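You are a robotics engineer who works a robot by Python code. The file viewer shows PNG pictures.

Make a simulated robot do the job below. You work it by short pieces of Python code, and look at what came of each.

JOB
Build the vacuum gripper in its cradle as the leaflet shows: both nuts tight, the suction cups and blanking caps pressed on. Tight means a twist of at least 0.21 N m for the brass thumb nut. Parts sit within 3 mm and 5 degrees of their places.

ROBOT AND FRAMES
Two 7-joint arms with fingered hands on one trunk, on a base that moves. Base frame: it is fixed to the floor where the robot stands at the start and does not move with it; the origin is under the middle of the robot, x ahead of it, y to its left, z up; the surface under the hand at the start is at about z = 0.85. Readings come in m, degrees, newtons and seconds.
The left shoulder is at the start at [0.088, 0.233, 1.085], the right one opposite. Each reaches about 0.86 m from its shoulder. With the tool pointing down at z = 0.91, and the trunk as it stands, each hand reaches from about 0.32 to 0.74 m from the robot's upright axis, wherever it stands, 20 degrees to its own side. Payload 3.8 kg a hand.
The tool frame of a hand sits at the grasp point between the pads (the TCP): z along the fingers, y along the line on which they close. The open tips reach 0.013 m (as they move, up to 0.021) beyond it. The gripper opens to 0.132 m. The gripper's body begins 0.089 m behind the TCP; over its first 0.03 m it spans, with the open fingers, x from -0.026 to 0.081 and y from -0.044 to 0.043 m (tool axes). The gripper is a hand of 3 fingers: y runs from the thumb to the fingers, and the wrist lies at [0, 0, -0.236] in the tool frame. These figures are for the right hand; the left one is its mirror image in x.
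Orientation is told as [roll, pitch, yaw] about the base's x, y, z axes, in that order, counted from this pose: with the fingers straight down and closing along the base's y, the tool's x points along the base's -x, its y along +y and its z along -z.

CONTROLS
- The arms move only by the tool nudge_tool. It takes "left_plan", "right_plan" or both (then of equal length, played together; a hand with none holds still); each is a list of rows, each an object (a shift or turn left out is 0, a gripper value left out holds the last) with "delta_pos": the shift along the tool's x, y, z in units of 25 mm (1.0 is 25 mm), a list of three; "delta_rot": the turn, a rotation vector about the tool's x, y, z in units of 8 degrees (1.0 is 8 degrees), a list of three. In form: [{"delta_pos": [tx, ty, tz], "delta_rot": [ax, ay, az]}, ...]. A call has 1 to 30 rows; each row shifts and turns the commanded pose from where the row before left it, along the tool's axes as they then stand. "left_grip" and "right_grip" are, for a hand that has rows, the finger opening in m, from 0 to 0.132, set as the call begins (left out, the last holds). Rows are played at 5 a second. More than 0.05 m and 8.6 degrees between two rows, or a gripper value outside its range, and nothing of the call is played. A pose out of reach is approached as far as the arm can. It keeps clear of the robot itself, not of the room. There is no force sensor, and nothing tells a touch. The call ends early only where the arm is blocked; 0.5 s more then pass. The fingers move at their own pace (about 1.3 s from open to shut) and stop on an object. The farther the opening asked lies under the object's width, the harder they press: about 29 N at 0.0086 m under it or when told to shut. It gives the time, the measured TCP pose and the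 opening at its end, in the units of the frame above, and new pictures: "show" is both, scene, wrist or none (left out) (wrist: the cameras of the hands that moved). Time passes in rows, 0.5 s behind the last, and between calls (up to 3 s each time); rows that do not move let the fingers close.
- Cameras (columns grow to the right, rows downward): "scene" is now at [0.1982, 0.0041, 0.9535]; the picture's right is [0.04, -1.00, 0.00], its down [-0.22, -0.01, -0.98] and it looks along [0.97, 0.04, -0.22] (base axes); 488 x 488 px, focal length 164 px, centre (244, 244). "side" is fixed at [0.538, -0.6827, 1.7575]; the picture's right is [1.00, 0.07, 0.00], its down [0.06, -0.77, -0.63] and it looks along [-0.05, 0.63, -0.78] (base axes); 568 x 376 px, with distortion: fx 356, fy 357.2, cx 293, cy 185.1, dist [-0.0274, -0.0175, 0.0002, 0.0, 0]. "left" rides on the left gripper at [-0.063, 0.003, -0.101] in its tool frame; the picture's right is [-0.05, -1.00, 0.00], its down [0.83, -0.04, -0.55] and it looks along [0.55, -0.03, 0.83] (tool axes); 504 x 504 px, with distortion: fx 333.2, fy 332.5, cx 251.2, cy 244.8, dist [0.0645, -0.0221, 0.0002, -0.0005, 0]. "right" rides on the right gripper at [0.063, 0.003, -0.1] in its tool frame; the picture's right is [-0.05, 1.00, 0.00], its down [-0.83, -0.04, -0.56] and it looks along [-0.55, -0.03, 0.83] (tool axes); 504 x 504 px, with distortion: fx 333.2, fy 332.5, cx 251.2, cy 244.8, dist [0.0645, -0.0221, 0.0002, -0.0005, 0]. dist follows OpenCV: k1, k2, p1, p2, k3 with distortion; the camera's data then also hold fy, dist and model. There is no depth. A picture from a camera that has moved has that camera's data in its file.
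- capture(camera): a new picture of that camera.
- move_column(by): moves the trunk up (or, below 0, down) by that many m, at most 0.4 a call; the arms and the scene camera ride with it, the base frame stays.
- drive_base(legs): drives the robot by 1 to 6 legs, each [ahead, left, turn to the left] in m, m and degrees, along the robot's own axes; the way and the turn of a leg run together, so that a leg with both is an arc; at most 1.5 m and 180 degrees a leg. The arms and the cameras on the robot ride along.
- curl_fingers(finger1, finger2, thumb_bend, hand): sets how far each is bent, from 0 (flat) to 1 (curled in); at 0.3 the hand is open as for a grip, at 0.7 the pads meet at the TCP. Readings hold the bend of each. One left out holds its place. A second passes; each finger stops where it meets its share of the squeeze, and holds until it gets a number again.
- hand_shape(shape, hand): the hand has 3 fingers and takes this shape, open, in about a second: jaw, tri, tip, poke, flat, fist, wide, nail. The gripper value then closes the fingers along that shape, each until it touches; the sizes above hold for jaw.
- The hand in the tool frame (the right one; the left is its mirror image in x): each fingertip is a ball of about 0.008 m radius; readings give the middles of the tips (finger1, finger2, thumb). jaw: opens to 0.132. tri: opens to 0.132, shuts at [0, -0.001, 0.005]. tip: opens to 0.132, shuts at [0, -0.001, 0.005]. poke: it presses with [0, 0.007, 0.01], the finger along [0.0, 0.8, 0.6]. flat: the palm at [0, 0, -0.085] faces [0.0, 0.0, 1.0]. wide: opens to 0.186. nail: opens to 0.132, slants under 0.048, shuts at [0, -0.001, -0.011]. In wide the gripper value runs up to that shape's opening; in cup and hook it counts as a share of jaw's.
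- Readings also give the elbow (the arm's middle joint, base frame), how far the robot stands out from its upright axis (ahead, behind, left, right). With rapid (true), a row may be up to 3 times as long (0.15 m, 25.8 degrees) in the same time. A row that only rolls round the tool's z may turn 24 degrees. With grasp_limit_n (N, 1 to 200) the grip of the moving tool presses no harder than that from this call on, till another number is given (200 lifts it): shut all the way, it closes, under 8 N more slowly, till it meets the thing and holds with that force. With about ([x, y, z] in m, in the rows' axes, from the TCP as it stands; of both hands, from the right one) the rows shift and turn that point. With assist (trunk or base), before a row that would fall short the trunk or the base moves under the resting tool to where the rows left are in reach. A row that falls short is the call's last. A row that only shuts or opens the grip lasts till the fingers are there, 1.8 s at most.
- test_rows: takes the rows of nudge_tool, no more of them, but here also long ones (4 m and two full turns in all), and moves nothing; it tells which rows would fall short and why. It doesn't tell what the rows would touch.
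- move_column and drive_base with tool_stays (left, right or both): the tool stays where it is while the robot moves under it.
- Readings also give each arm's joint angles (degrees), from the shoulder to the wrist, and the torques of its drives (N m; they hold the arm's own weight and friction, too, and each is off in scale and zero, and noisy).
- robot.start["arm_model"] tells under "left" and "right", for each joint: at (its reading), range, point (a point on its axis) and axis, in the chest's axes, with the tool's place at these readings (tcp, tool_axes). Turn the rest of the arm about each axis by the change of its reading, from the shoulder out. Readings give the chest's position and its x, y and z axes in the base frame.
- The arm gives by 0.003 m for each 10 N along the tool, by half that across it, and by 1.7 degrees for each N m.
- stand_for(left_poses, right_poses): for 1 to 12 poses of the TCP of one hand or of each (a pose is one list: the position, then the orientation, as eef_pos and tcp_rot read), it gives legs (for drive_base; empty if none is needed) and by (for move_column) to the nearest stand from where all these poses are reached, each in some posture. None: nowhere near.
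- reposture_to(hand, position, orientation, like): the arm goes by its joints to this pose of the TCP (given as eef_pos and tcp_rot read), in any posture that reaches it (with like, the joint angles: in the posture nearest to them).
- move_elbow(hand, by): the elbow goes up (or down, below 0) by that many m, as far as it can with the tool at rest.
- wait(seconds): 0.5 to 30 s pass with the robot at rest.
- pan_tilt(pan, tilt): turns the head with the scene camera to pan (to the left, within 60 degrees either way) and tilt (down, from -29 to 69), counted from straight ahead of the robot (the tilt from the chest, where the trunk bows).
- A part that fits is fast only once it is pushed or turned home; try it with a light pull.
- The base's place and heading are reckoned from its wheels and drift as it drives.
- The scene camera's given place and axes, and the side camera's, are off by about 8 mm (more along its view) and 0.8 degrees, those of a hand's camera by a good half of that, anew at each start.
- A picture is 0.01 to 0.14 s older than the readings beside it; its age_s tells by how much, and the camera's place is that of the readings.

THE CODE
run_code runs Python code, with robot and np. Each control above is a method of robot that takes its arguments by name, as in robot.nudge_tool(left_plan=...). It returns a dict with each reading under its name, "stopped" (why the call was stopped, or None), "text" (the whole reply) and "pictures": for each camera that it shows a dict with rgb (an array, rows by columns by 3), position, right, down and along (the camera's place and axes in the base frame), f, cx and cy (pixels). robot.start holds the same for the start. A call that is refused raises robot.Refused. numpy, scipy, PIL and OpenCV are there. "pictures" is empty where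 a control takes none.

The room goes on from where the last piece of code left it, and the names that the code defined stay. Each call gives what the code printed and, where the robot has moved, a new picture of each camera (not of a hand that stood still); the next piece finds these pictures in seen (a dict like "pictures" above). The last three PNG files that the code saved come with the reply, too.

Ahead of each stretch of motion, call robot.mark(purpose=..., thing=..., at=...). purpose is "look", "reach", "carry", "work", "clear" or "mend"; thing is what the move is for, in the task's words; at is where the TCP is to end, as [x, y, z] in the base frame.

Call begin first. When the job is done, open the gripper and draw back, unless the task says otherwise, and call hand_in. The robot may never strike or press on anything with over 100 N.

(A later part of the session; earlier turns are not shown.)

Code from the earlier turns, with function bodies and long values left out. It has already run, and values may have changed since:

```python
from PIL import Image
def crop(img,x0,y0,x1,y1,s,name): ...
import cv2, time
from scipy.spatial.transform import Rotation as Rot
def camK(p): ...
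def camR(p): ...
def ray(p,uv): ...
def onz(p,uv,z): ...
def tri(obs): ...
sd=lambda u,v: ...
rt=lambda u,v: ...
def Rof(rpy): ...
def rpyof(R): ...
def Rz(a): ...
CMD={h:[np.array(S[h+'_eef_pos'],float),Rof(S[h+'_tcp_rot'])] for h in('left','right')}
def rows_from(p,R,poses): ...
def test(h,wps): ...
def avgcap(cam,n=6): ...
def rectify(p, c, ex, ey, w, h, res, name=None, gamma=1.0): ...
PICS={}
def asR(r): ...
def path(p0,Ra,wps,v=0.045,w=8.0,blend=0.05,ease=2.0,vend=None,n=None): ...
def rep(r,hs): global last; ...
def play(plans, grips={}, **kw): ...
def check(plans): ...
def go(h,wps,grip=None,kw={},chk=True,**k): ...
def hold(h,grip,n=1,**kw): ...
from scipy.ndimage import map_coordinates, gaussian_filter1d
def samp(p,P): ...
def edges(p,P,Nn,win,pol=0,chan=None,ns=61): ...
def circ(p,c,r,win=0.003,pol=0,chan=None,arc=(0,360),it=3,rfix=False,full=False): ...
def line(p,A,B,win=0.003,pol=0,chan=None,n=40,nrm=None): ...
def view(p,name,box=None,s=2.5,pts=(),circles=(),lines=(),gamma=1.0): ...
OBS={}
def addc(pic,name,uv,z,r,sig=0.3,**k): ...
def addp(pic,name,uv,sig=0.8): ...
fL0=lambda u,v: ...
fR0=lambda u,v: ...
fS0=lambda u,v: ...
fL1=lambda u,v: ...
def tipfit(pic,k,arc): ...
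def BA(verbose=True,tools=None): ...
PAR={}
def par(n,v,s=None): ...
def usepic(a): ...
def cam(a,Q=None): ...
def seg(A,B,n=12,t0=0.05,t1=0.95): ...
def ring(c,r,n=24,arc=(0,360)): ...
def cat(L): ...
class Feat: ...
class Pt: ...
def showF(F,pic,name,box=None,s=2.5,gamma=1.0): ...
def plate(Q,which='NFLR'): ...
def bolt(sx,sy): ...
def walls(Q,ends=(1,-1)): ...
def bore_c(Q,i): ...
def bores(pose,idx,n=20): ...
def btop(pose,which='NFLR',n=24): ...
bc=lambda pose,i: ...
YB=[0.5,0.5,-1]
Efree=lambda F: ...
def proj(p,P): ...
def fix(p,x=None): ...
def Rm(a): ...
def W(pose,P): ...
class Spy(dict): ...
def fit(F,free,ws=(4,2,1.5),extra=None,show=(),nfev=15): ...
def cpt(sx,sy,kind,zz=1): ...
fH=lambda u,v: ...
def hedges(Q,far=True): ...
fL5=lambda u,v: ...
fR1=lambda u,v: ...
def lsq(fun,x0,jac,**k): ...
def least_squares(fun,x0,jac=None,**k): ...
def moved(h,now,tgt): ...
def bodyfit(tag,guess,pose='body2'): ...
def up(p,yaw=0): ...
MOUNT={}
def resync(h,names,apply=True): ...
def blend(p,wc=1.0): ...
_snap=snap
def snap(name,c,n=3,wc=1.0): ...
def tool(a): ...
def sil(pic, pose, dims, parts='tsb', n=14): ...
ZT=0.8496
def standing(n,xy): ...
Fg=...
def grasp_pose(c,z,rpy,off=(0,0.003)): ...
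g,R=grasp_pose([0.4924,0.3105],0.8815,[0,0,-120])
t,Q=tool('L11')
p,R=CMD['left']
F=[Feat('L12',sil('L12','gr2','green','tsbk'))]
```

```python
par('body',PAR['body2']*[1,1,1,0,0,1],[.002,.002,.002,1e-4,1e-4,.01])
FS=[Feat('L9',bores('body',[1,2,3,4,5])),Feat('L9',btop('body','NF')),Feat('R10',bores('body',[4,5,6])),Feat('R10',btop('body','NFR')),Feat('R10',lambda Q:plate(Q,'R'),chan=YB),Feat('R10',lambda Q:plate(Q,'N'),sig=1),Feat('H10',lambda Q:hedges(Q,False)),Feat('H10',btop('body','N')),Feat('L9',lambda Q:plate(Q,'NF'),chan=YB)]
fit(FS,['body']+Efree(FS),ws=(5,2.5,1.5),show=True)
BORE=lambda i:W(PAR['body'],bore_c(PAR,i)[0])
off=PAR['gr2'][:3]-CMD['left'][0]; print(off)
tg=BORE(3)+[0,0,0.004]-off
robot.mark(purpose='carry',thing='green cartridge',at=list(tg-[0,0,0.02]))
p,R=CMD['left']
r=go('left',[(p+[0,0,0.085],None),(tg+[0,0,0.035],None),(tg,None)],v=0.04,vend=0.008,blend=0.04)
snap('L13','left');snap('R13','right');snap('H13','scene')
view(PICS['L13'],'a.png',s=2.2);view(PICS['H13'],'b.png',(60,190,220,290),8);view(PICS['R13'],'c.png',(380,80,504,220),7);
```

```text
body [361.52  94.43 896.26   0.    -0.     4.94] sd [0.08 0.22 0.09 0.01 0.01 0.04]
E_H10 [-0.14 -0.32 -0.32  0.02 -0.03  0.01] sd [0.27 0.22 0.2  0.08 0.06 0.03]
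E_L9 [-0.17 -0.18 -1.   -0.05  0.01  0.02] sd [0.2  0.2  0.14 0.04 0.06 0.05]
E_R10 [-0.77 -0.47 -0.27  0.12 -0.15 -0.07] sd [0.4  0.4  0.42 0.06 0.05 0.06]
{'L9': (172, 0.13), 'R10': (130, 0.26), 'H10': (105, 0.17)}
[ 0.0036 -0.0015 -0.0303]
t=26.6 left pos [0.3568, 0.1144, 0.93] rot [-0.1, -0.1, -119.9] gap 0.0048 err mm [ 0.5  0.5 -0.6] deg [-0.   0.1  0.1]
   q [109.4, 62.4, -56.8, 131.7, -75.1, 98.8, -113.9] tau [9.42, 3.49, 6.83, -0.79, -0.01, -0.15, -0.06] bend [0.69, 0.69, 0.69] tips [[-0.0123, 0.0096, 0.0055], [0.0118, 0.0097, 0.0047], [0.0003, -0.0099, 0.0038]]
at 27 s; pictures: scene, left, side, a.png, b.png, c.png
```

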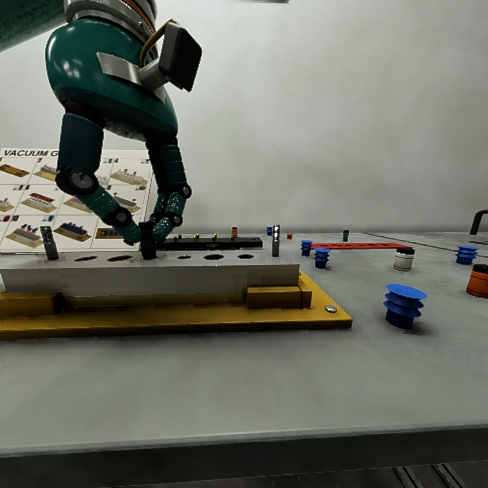

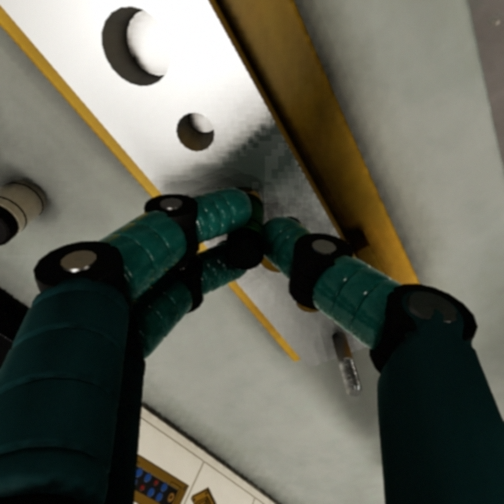

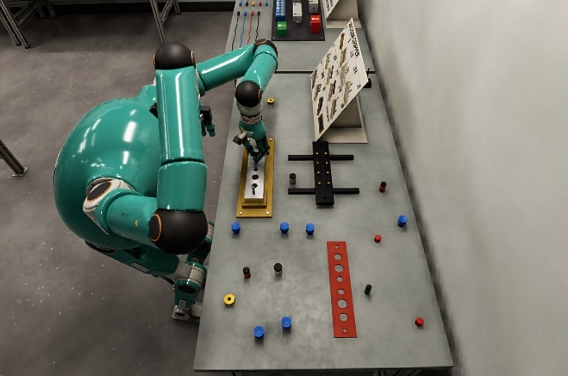

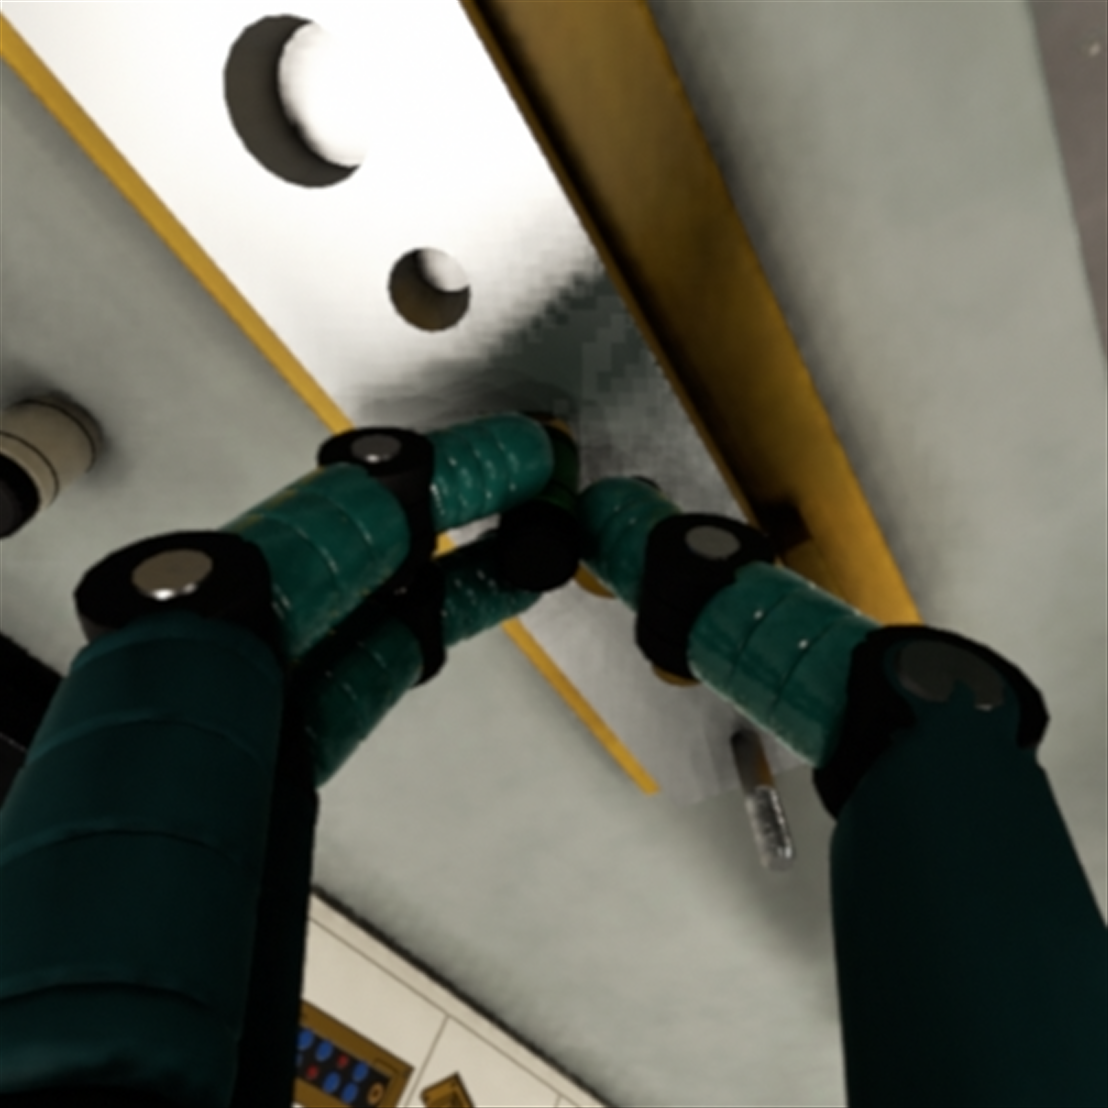

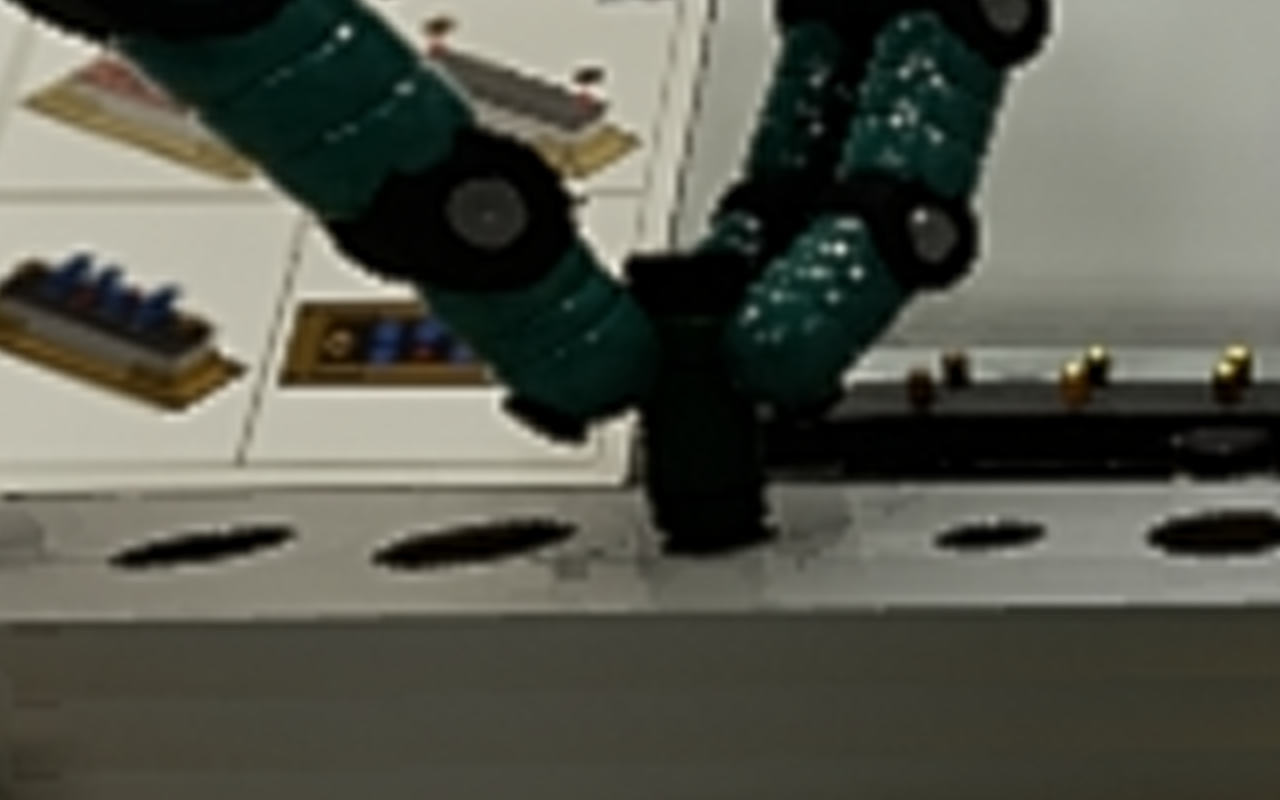

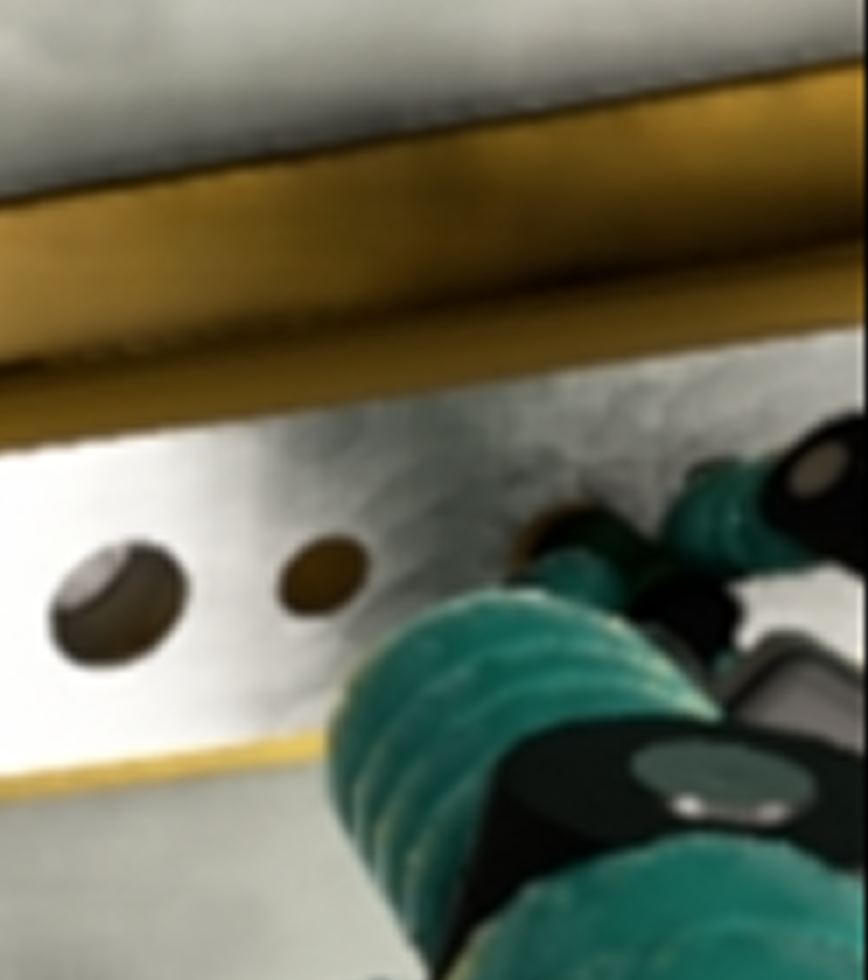

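```python
def carry_pose(X,a,b):
    A,B=cam(a),cam(b); D=B['_R']@A['_R'].T; R=D@Rm(X[3:]); e=Rot.from_matrix(R).as_euler('xyz')
    return np.r_[B['position']+D@(X[:3]-A['position']),e]
def noyaw(X):
    ax=Rm(X[3:])[:,2]; return np.r_[X[:3],-np.arcsin(ax[1]),np.arctan2(ax[0],ax[2]),0]
def bodyF(a,idx=(1,2,3,4,5,6),e='NF'): return [Feat(a,bores('body',idx)),Feat(a,btop('body',e,40))]
def reg(a,F=None,ws=(6,3,1.5)):
    F=F or bodyF(a); fit(F,['E_'+a],ws=ws,show=True); return F
def diffpic(a,b,name,box,s=5,gamma=0.6):
    Image.fromarray(np.hstack([view(PICS[k],None,box,s,gamma=gamma) for k in(a,b)])).save(name)
PAR['E_L12']=PAR['E_L11'].copy()
par('held',PAR['gr2'],[.003,.003,.0002,.01,.01,1e-5])
F=[Feat('L12',sil('L12','held','green','tbk',24))]; fit(F,['held'],ws=(2,1.5),show=True)
Fr=reg('L13',[Feat('L13',bores('body',[4,5])),Feat('L13',btop('body','NF',40)),Feat('L13',lambda Q:plate(Q,'NF'),chan=YB)])
X=noyaw(carry_pose(PAR['held'],'L12','L13')); print('bottom - bore mm',(X[:3]-BORE(3))*1000,np.degrees(X[3:5]))
par('held2',X,[.001,.001,.0005,.03,.03,1e-5])
FHh=reg('H13',[Feat('H13',lambda Q:hedges(Q,False)),Feat('H13',btop('body','N')),Feat('H13',bores('body',[1,2,4,5,6]))],ws=(2,1.5))
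FRr=reg('R13',[Feat('R13',bores('body',[4,5,6])),Feat('R13',btop('body','NFR')),Feat('R13',lambda Q:plate(Q,'R'),chan=YB)],ws=(3,1.5))
Fh=[Feat('L13',sil('L13','held2','green','tbk',24)),Feat('H13',sil('H13','held2','green','s',24),mask=lambda uv:uv[:,1]>243),Feat('R13',sil('R13','held2','green','b',16))]
for f in Fh: f.search(1.5)
showF(Fr+Fh,'L13','a.png',(170,100,330,300),6,gamma=0.55); showF(FHh+Fh,'H13','b.png',(110,210,200,275),12,gamma=0.6); diffpic('L12','L13','c.png',(200,170,300,280),6)
```

```text
held [493.7  310.61 849.11  -0.76  -0.28  -0.  ] sd [0.11 0.19 0.19 0.34 0.25 0.  ]
{'L12': (30, 0.29)}
E_L13 [ 0.43 -0.21 -0.61 -0.01 -0.04  0.04] sd [0.14 0.16 0.09 0.06 0.05 0.04]
{'L13': (112, 0.08)}
bottom - bore mm [-0.8841  0.1535  3.7474] [-0.7595 -0.2846]
E_H13 [-0.37 -0.21 -0.88  0.05 -0.05  0.04] sd [0.23 0.21 0.16 0.07 0.06 0.03]
{'H13': (202, 0.19)}
E_R13 [-0.86 -0.46 -0.32  0.1  -0.15 -0.1 ] sd [0.39 0.39 0.39 0.06 0.05 0.06]
{'R13': (109, 0.22)}
at 27 s; pictures: a.png, b.png, c.png
```

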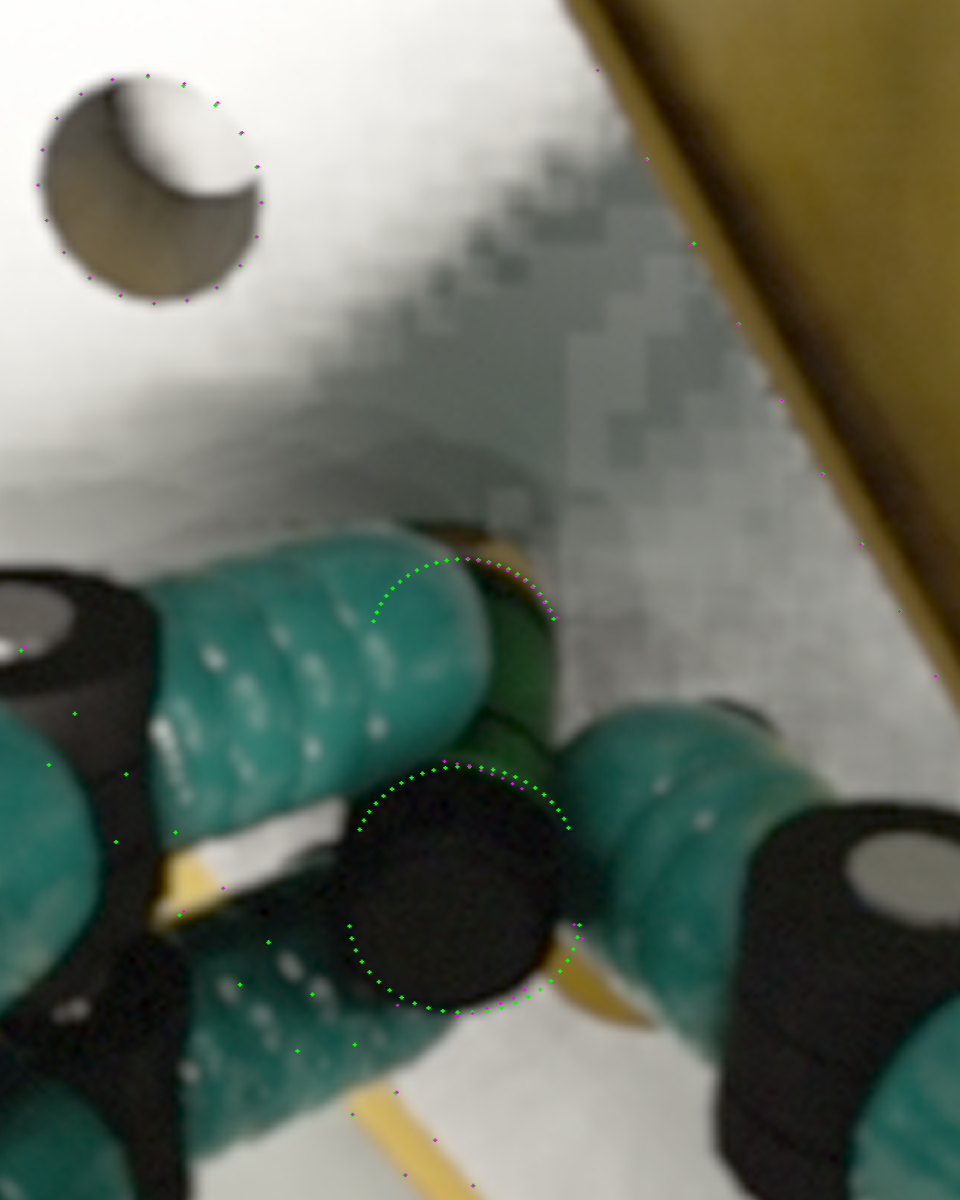

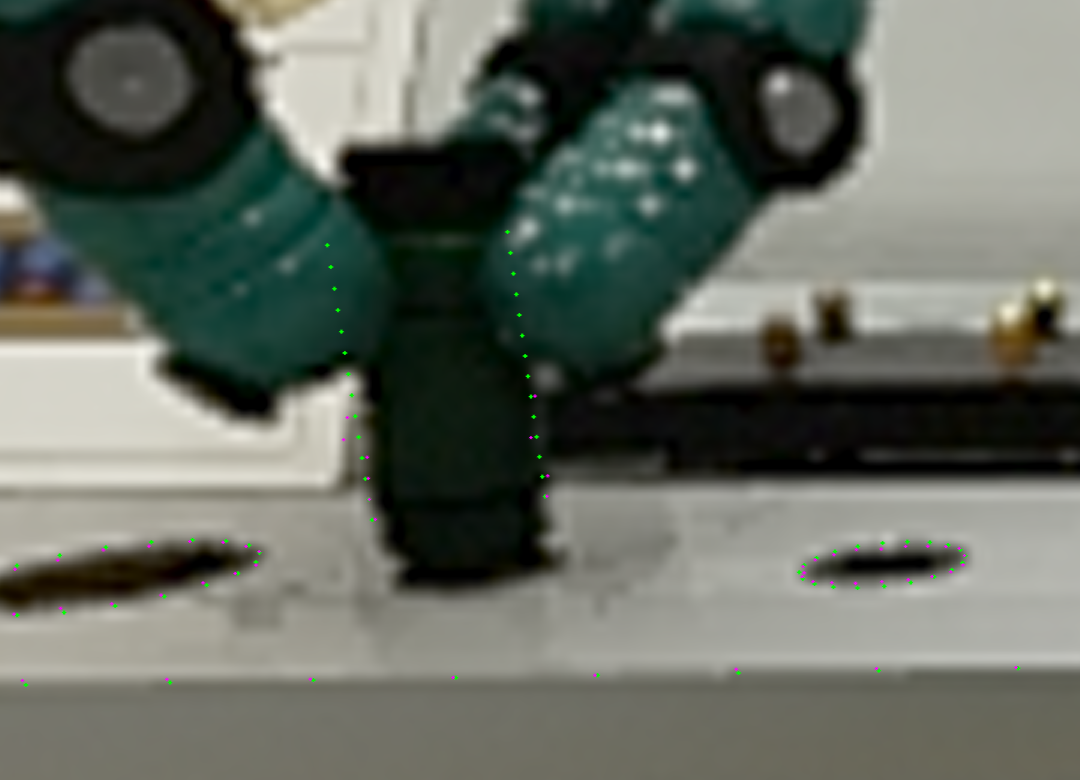

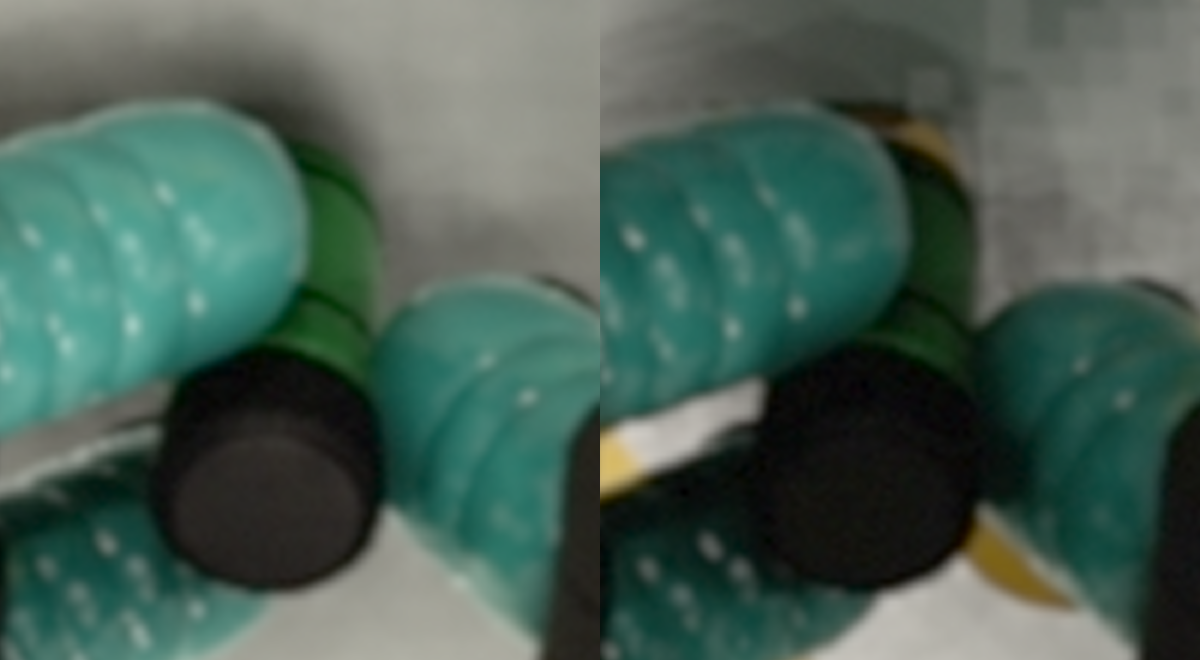

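```python
def search2(s,w):
    p=cam(s.pic); P,P2=s.fn(PAR); uv=proj(p,P); t=proj(p,P2)-uv; t/=np.linalg.norm(t,axis=1)[:,None]; n=np.c_[-t[:,1],t[:,0]]
    d=np.arange(-w-1.5,w+1.51,0.25); U=uv[:,None]+d[None,:,None]*n[:,None]; im=np.asarray(p['rgb'],float)
    V=np.mean([np.stack([map_coordinates(im[...,k],[(U+o*t[:,None])[...,1],(U+o*t[:,None])[...,0]],order=1,mode='constant',cval=np.nan) for k in range(3)],-1) for o in(-.7,0,.7)],0)
    ok=~np.isnan(V).any((1,2)); ok&=np.sum(((P-p['position'])/np.linalg.norm(P-p['position'],axis=1)[:,None])*p['along'],1)>0.4
    V=np.nan_to_num(V)
    teal=((V[...,1]-V[...,0]>10)&(V[...,2]-V[...,0]>6)&(V[...,2]>0.7*V[...,1])&(V[...,2]<1.15*V[...,1])&(V[...,0]<0.7*V[...,1])).mean(1); ok&=teal<getattr(s,'teal',0.1)
    if s.chan is not None: V=(V@np.array(s.chan,float))[...,None]
    g=np.linalg.norm(gaussian_filter1d(V,2.5,axis=1,order=1,mode='nearest'),axis=2)*4
    gg=g*np.exp(-(d/(1.5*w))**2); pk=np.zeros_like(g,bool); pk[:,1:-1]=(g[:,1:-1]>=g[:,2:])&(g[:,1:-1]>g[:,:-2]); gg=np.where(pk&(np.abs(d)<=w),gg,0)
    i=np.clip(gg.argmax(1),1,len(d)-2); k=np.arange(len(i)); a,b,c=g[k,i-1],g[k,i],g[k,i+1]; ok&=(gg.max(1)>0)&(b>getattr(s,'thr',4))
    off=d[i]+0.25*np.clip(0.5*(a-c)/np.minimum(a-2*b+c,-1e-9),-1,1)
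    if s.mask is not None: ok&=s.mask(uv)
    s.ok,s.n,s.uv=ok,n[ok],(uv+off[:,None]*n)[ok]
Feat.search=search2
def opt(f,**k):
    for a,b in k.items(): setattr(f,a,b)
    return f
def heldF(a,pose,dims):
    return [opt(Feat(a,sil(a,pose,dims,'t',24)),teal=0.75,thr=1.5),opt(Feat(a,sil(a,pose,dims,'k',24)),teal=0.75,thr=1.5),opt(Feat(a,sil(a,pose,dims,'bs',24)),teal=0.15,thr=2.5)]
snap('L13b','left',10); PAR['E_L13b']=PAR['E_L13'].copy()
par('held2',X,[.002,.002,.0005,.04,.04,1e-5])
Fh=heldF('L13b','held2','green')
fit(Fh,['held2'],ws=(3,2,1.5),show=True); print('bottom - bore mm',(PAR['held2'][:3]-BORE(3))*1000)
Fh+=[Feat('H13',sil('H13','held2','green','s',24),mask=lambda uv:uv[:,1]>243),Feat('R13',sil('R13','held2','green','bs',16))]
fit(Fh,['held2'],ws=(1.5,1.5),show=True); print('bottom - bore mm',(PAR['held2'][:3]-BORE(3))*1000)
showF(Fh,'L13b','a.png',(210,175,290,280),11,gamma=0.5); showF(FHh+Fh,'H13','b.png',(110,210,200,275),12,gamma=0.6); showF(Fh,'R13','c.png',(440,135,504,190),14,gamma=0.6);
```

```text
held2 [358.82 112.24 901.22   1.08   1.26  -0.  ] sd [0.09 0.19 0.32 0.28 0.18 0.  ]
{'L13b': (60, 0.2)}
bottom - bore mm [-1.1393 -0.1657  4.9627]
held2 [358.84 112.26 901.05   0.93   1.32  -0.  ] sd [0.09 0.15 0.3  0.25 0.17 0.  ]
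{'L13b': (61, 0.23), 'H13': (9, 0.19), 'R13': (12, 0.3)}
bottom - bore mm [-1.1269 -0.1479  4.7945]
at 27 s; pictures: a.png, b.png, c.png
```

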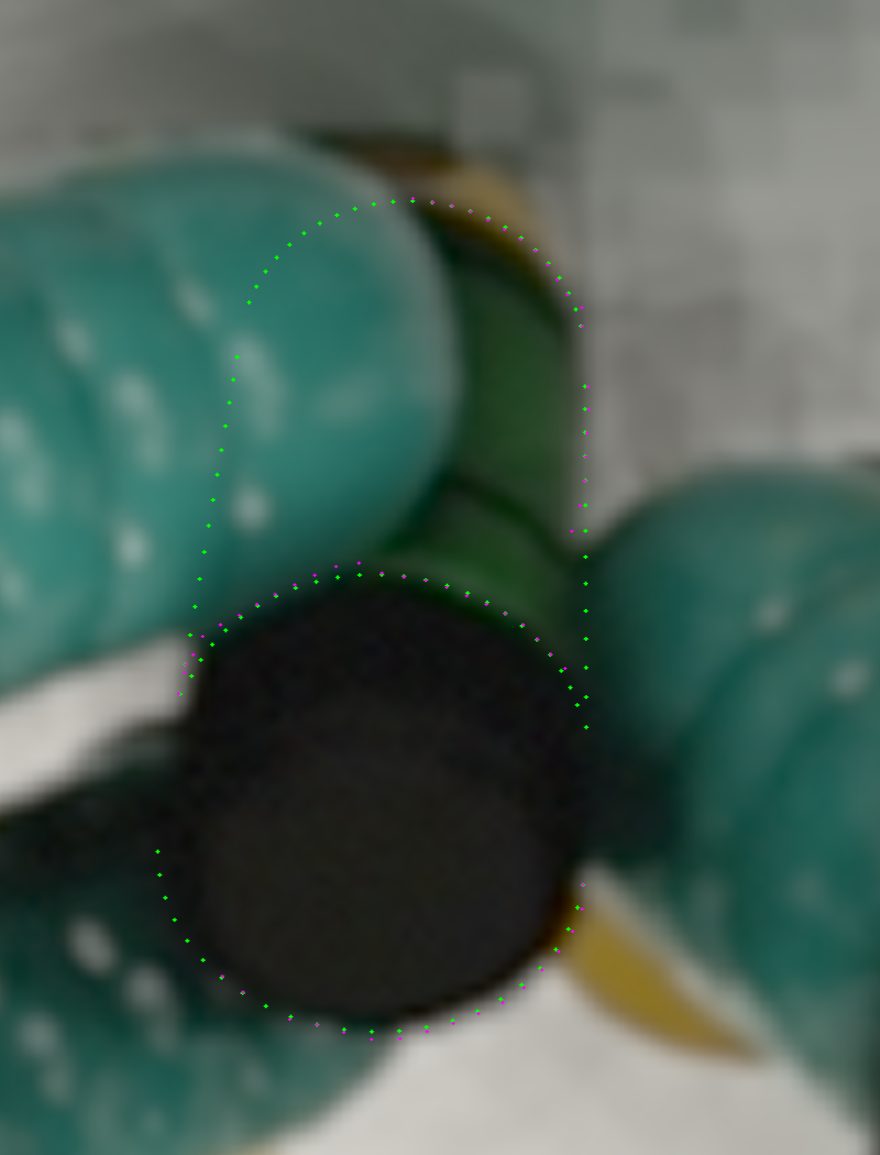

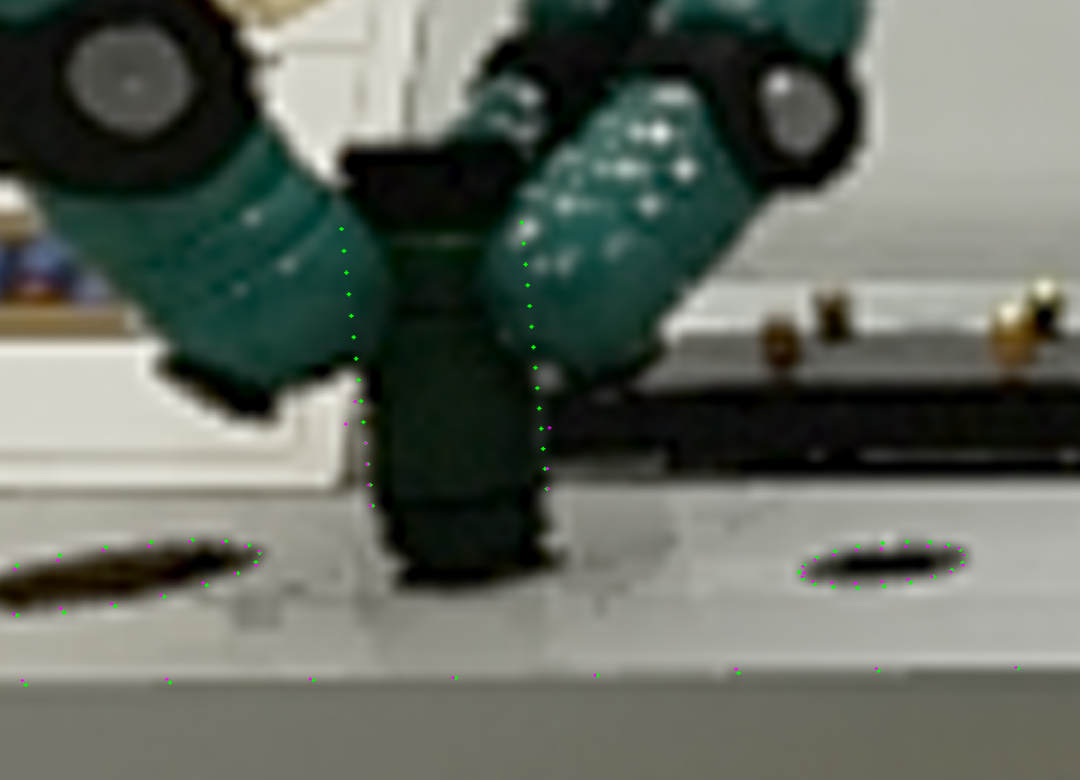

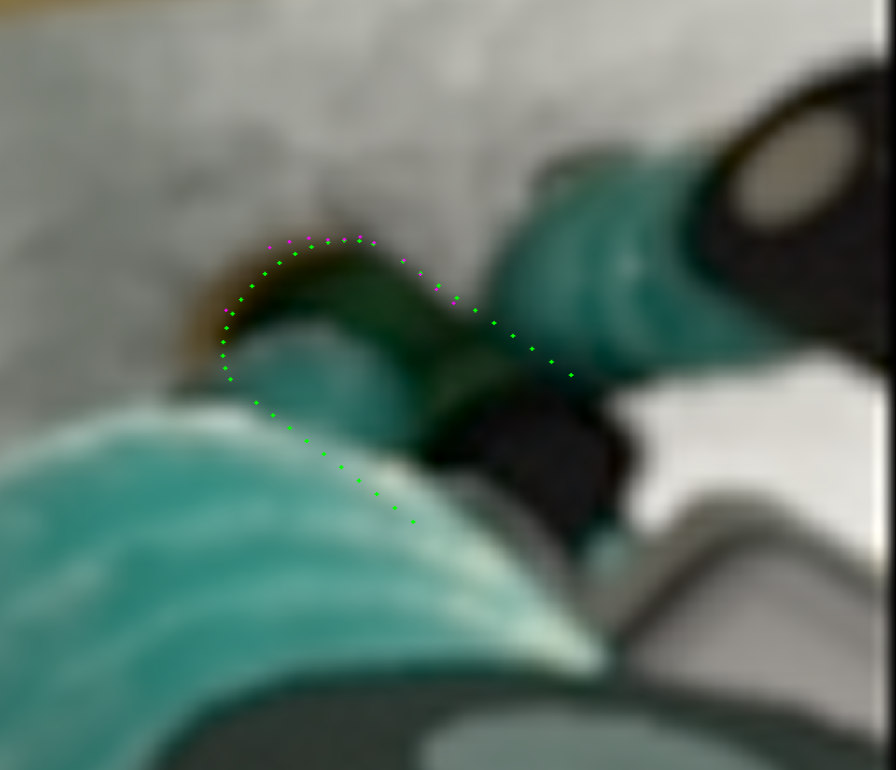

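```python
def align(h,X,tgt,dz):
    return moved(h,X,np.r_[np.array(tgt)+[0,0,dz],0,0,0])
X=PAR['held2'].copy()
a=align('left',X,BORE(3),0.002); b=align('left',X,BORE(3),-0.004)
r=go('left',[a,b],v=0.0025,w=1,ease=1,blend=0.001)
snap('L14','left',5);snap('H14','scene')
Fr=reg('L14',[Feat('L14',bores('body',[4,5])),Feat('L14',btop('body','NF',40))])
par('held2',noyaw(carry_pose(X,'L13b','L14')),[.002,.002,.002,.04,.04,1e-5]); print('if rigid',(PAR['held2'][:3]-BORE(3))*1000,np.degrees(PAR['held2'][3:5]))
diffpic('L13b','L14','c.png',(200,170,300,280),6); view(PICS['H14'],'b.png',(110,210,200,275),12,gamma=0.6);
```

```text
t=27.8 left pos [0.3556, 0.1146, 0.9222] rot [1.4, -0.3, -119.8] gap 0.0052 err mm [-1.2  0.   0.5] deg [-0.   0.3  0.2]
   q [108.0, 63.1, -56.8, 133.5, -77.4, 97.4, -113.7] tau [9.31, 3.82, 6.69, -0.53, -0.1, 0.01, 0.02] bend [0.69, 0.69, 0.69] tips [[-0.0118, 0.0097, 0.0044], [0.0118, 0.0097, 0.0047], [0.0003, -0.0099, 0.0038]]
E_L14 [-0.04 -0.22 -0.2   0.01 -0.01  0.06] sd [0.18 0.18 0.13 0.07 0.07 0.05]
{'L14': (75, 0.08)}
if rigid [-0.3366 -0.0545 -3.5656] [-0.0206  0.1244]
at 28 s; pictures: scene, left, side, c.png, b.png
```

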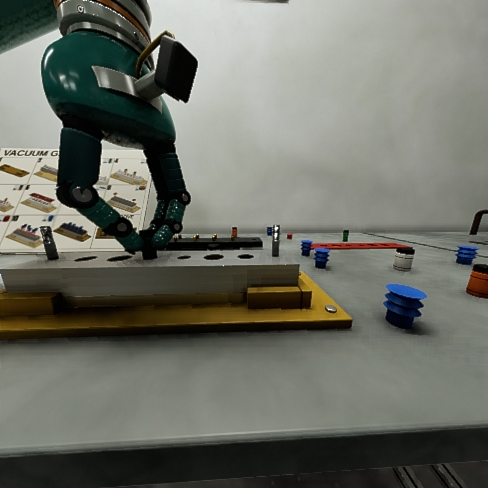

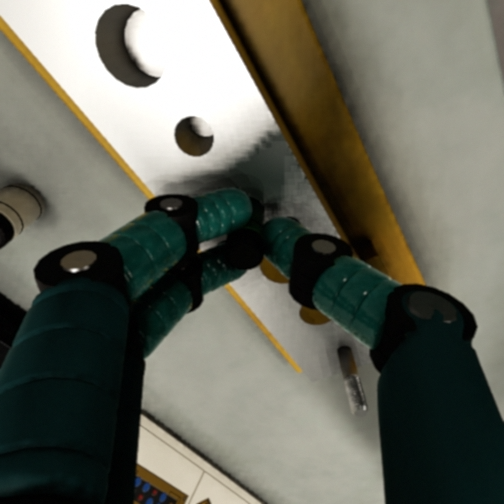

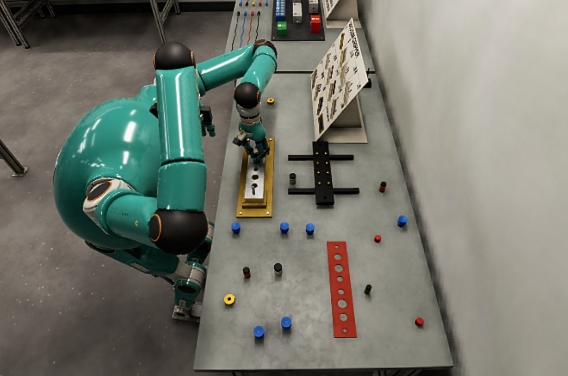

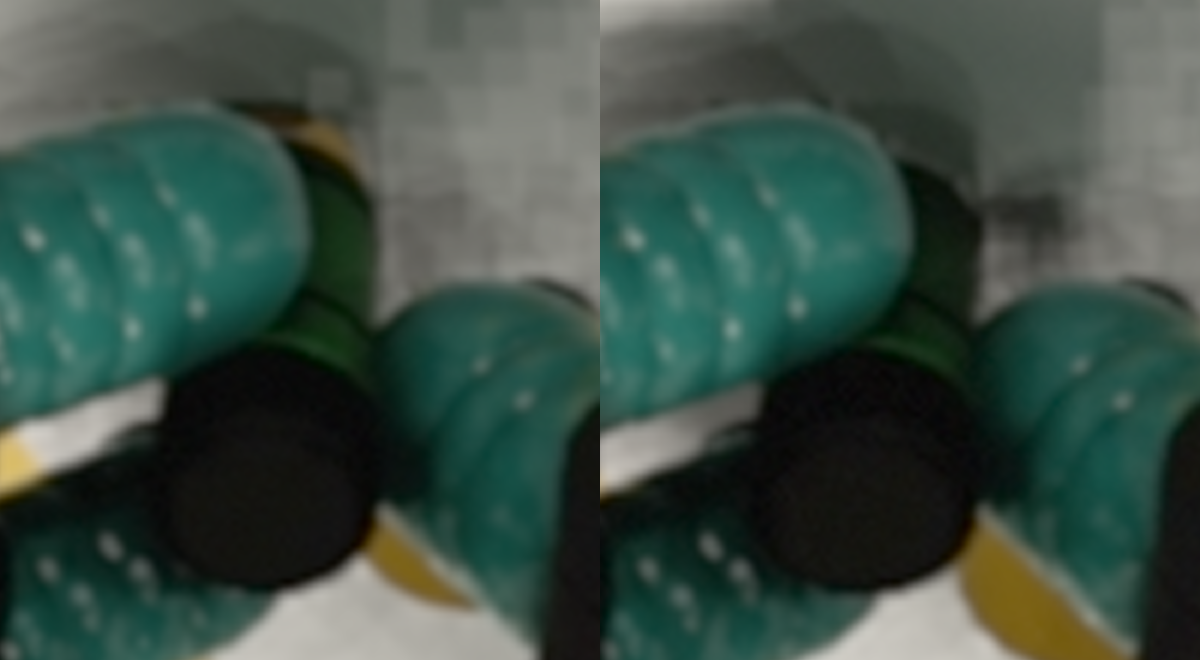

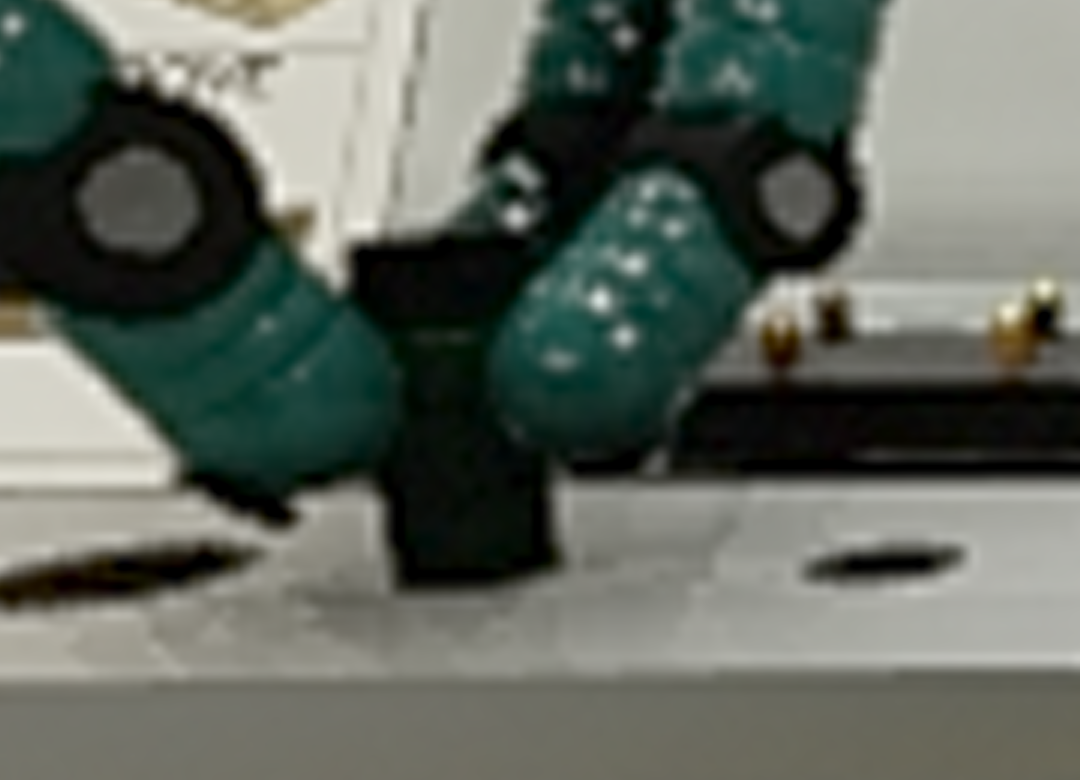

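```python
p,R=CMD['left']
r=go('left',[(np.r_[p[:2]+[0.0002,0],0.912],None)],v=0.004,ease=1)
snap('L15','left',2); snap('H15','scene')
r=hold('left',0.03,grasp_limit_n=200)
snap('L16','left',3); snap('H16','scene')
diffpic('L15','L16','c.png',(200,170,300,280),6); diffpic('H15','H16','b.png',(110,210,200,275),7)
```

```text
t=29.1 left pos [0.3553, 0.1146, 0.9147] rot [1.4, -0.3, -119.9] gap 0.0048 err mm [-1.7  0.   2.7] deg [-0.   0.3  0.1]
   q [106.9, 63.0, -57.3, 133.8, -78.7, 96.9, -113.8] tau [8.01, 4.54, 5.14, -1.04, -0.39, 0.52, -0.13] bend [0.69, 0.69, 0.69] tips [[-0.0118, 0.0097, 0.0044], [0.0118, 0.0097, 0.0047], [-0.0002, -0.01, 0.0031]]
t=30.4 left pos [0.3576, 0.1139, 0.9136] rot [1.4, -0.3, -119.8] gap 0.0334 err mm [ 0.6 -0.7  1.6] deg [-0.   0.3  0.2]
   q [107.0, 62.8, -57.3, 133.6, -78.7, 97.1, -113.7] tau [8.29, 3.52, 4.34, -0.01, 0.47, 0.13, -0.02] bend [0.61, 0.61, 0.59] tips [[-0.0119, 0.023, 0.0048], [0.0117, 0.0229, 0.0052], [0.0004, -0.0267, 0.0039]]
at 30 s; pictures: scene, left, side, c.png, b.png
```

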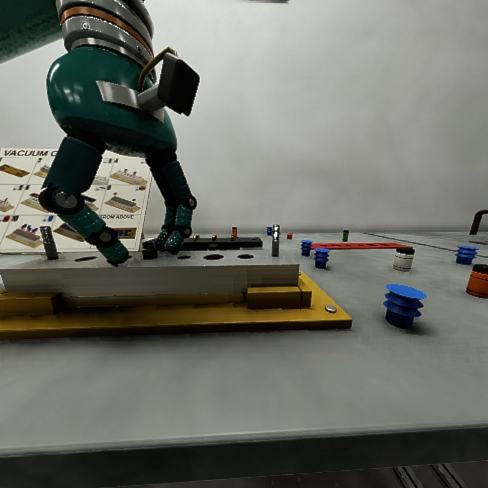

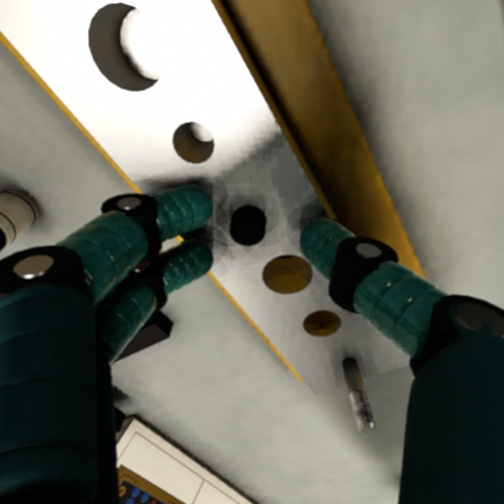

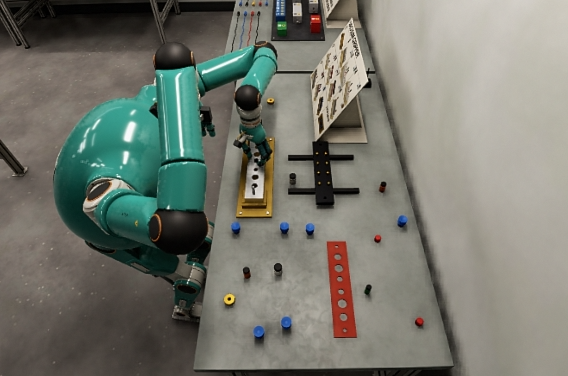

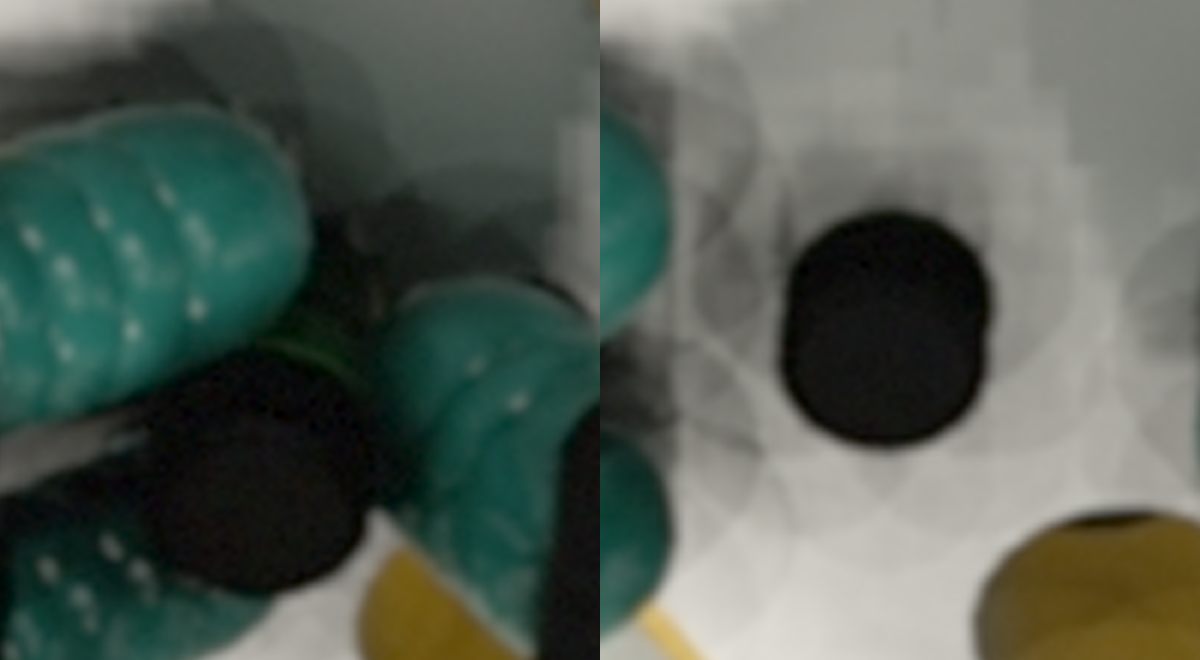

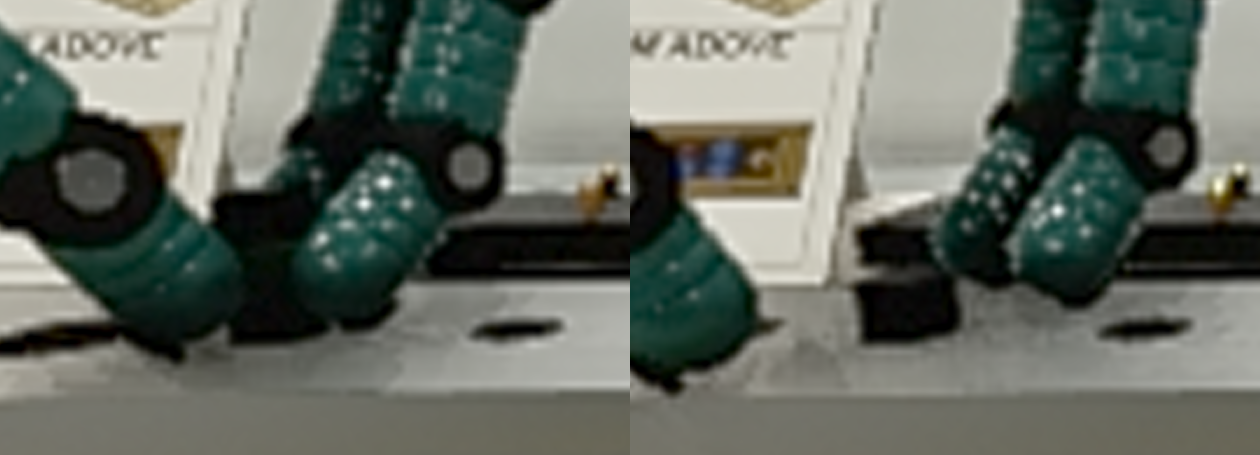

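```python
par('depth',[0.027],0.01)
def floor5(pose,arc): return lambda Q:tuple(W(Q[pose],a) for a in ring(bore_c(Q,5)[0]-[0,0,Q['depth'][0]],Q['bd'][7],24,arc))
Fd=[Feat('L2',floor5('body0',(20,160)))]; fit(Fd,['depth'],ws=(6,3,1.5),show=True)
Fr=reg('L16',[Feat('L16',bores('body',[1,2,4,5])),Feat('L16',btop('body','NF',40))])
Fd2=[Feat('L16',floor5('body',(-30,90)))]; fit(Fd2,['depth'],ws=(6,3,1.5),show=True)
par('in3',np.r_[BORE(3)-[0,0,0.027],0,0,0],[.0002,.0002,.005,.003,.003,1e-5])
Fi=[Feat('L16',sil('L16','in3','green','t',24))]; fit(Fi,['in3'],ws=(4,2),show=True); print('depth of bottom',PAR['body'][2]-PAR['in3'][2])
showF(Fr+Fd2+Fi,'L16','a.png',(70,0,350,340),3.5); showF(Fd,'L2','b.png',(200,20,330,160),6);
```

```text
depth [26.7] sd [0.2]
{'L2': (21, 0.3)}
E_L16 [-0.38 -0.19 -1.53 -0.06  0.03  0.07] sd [0.16 0.17 0.07 0.06 0.06 0.04]
{'L16': (112, 0.13)}
depth [27.15] sd [0.24]
{'L16': (12, 0.29)}
in3 [360.13 112.25 870.02   0.06   0.07  -0.  ] sd [0.13 0.18 0.33 0.17 0.16 0.  ]
{'L16': (24, 0.08)}
depth of bottom 0.02623615182831973
at 30 s; pictures: a.png, b.png
```

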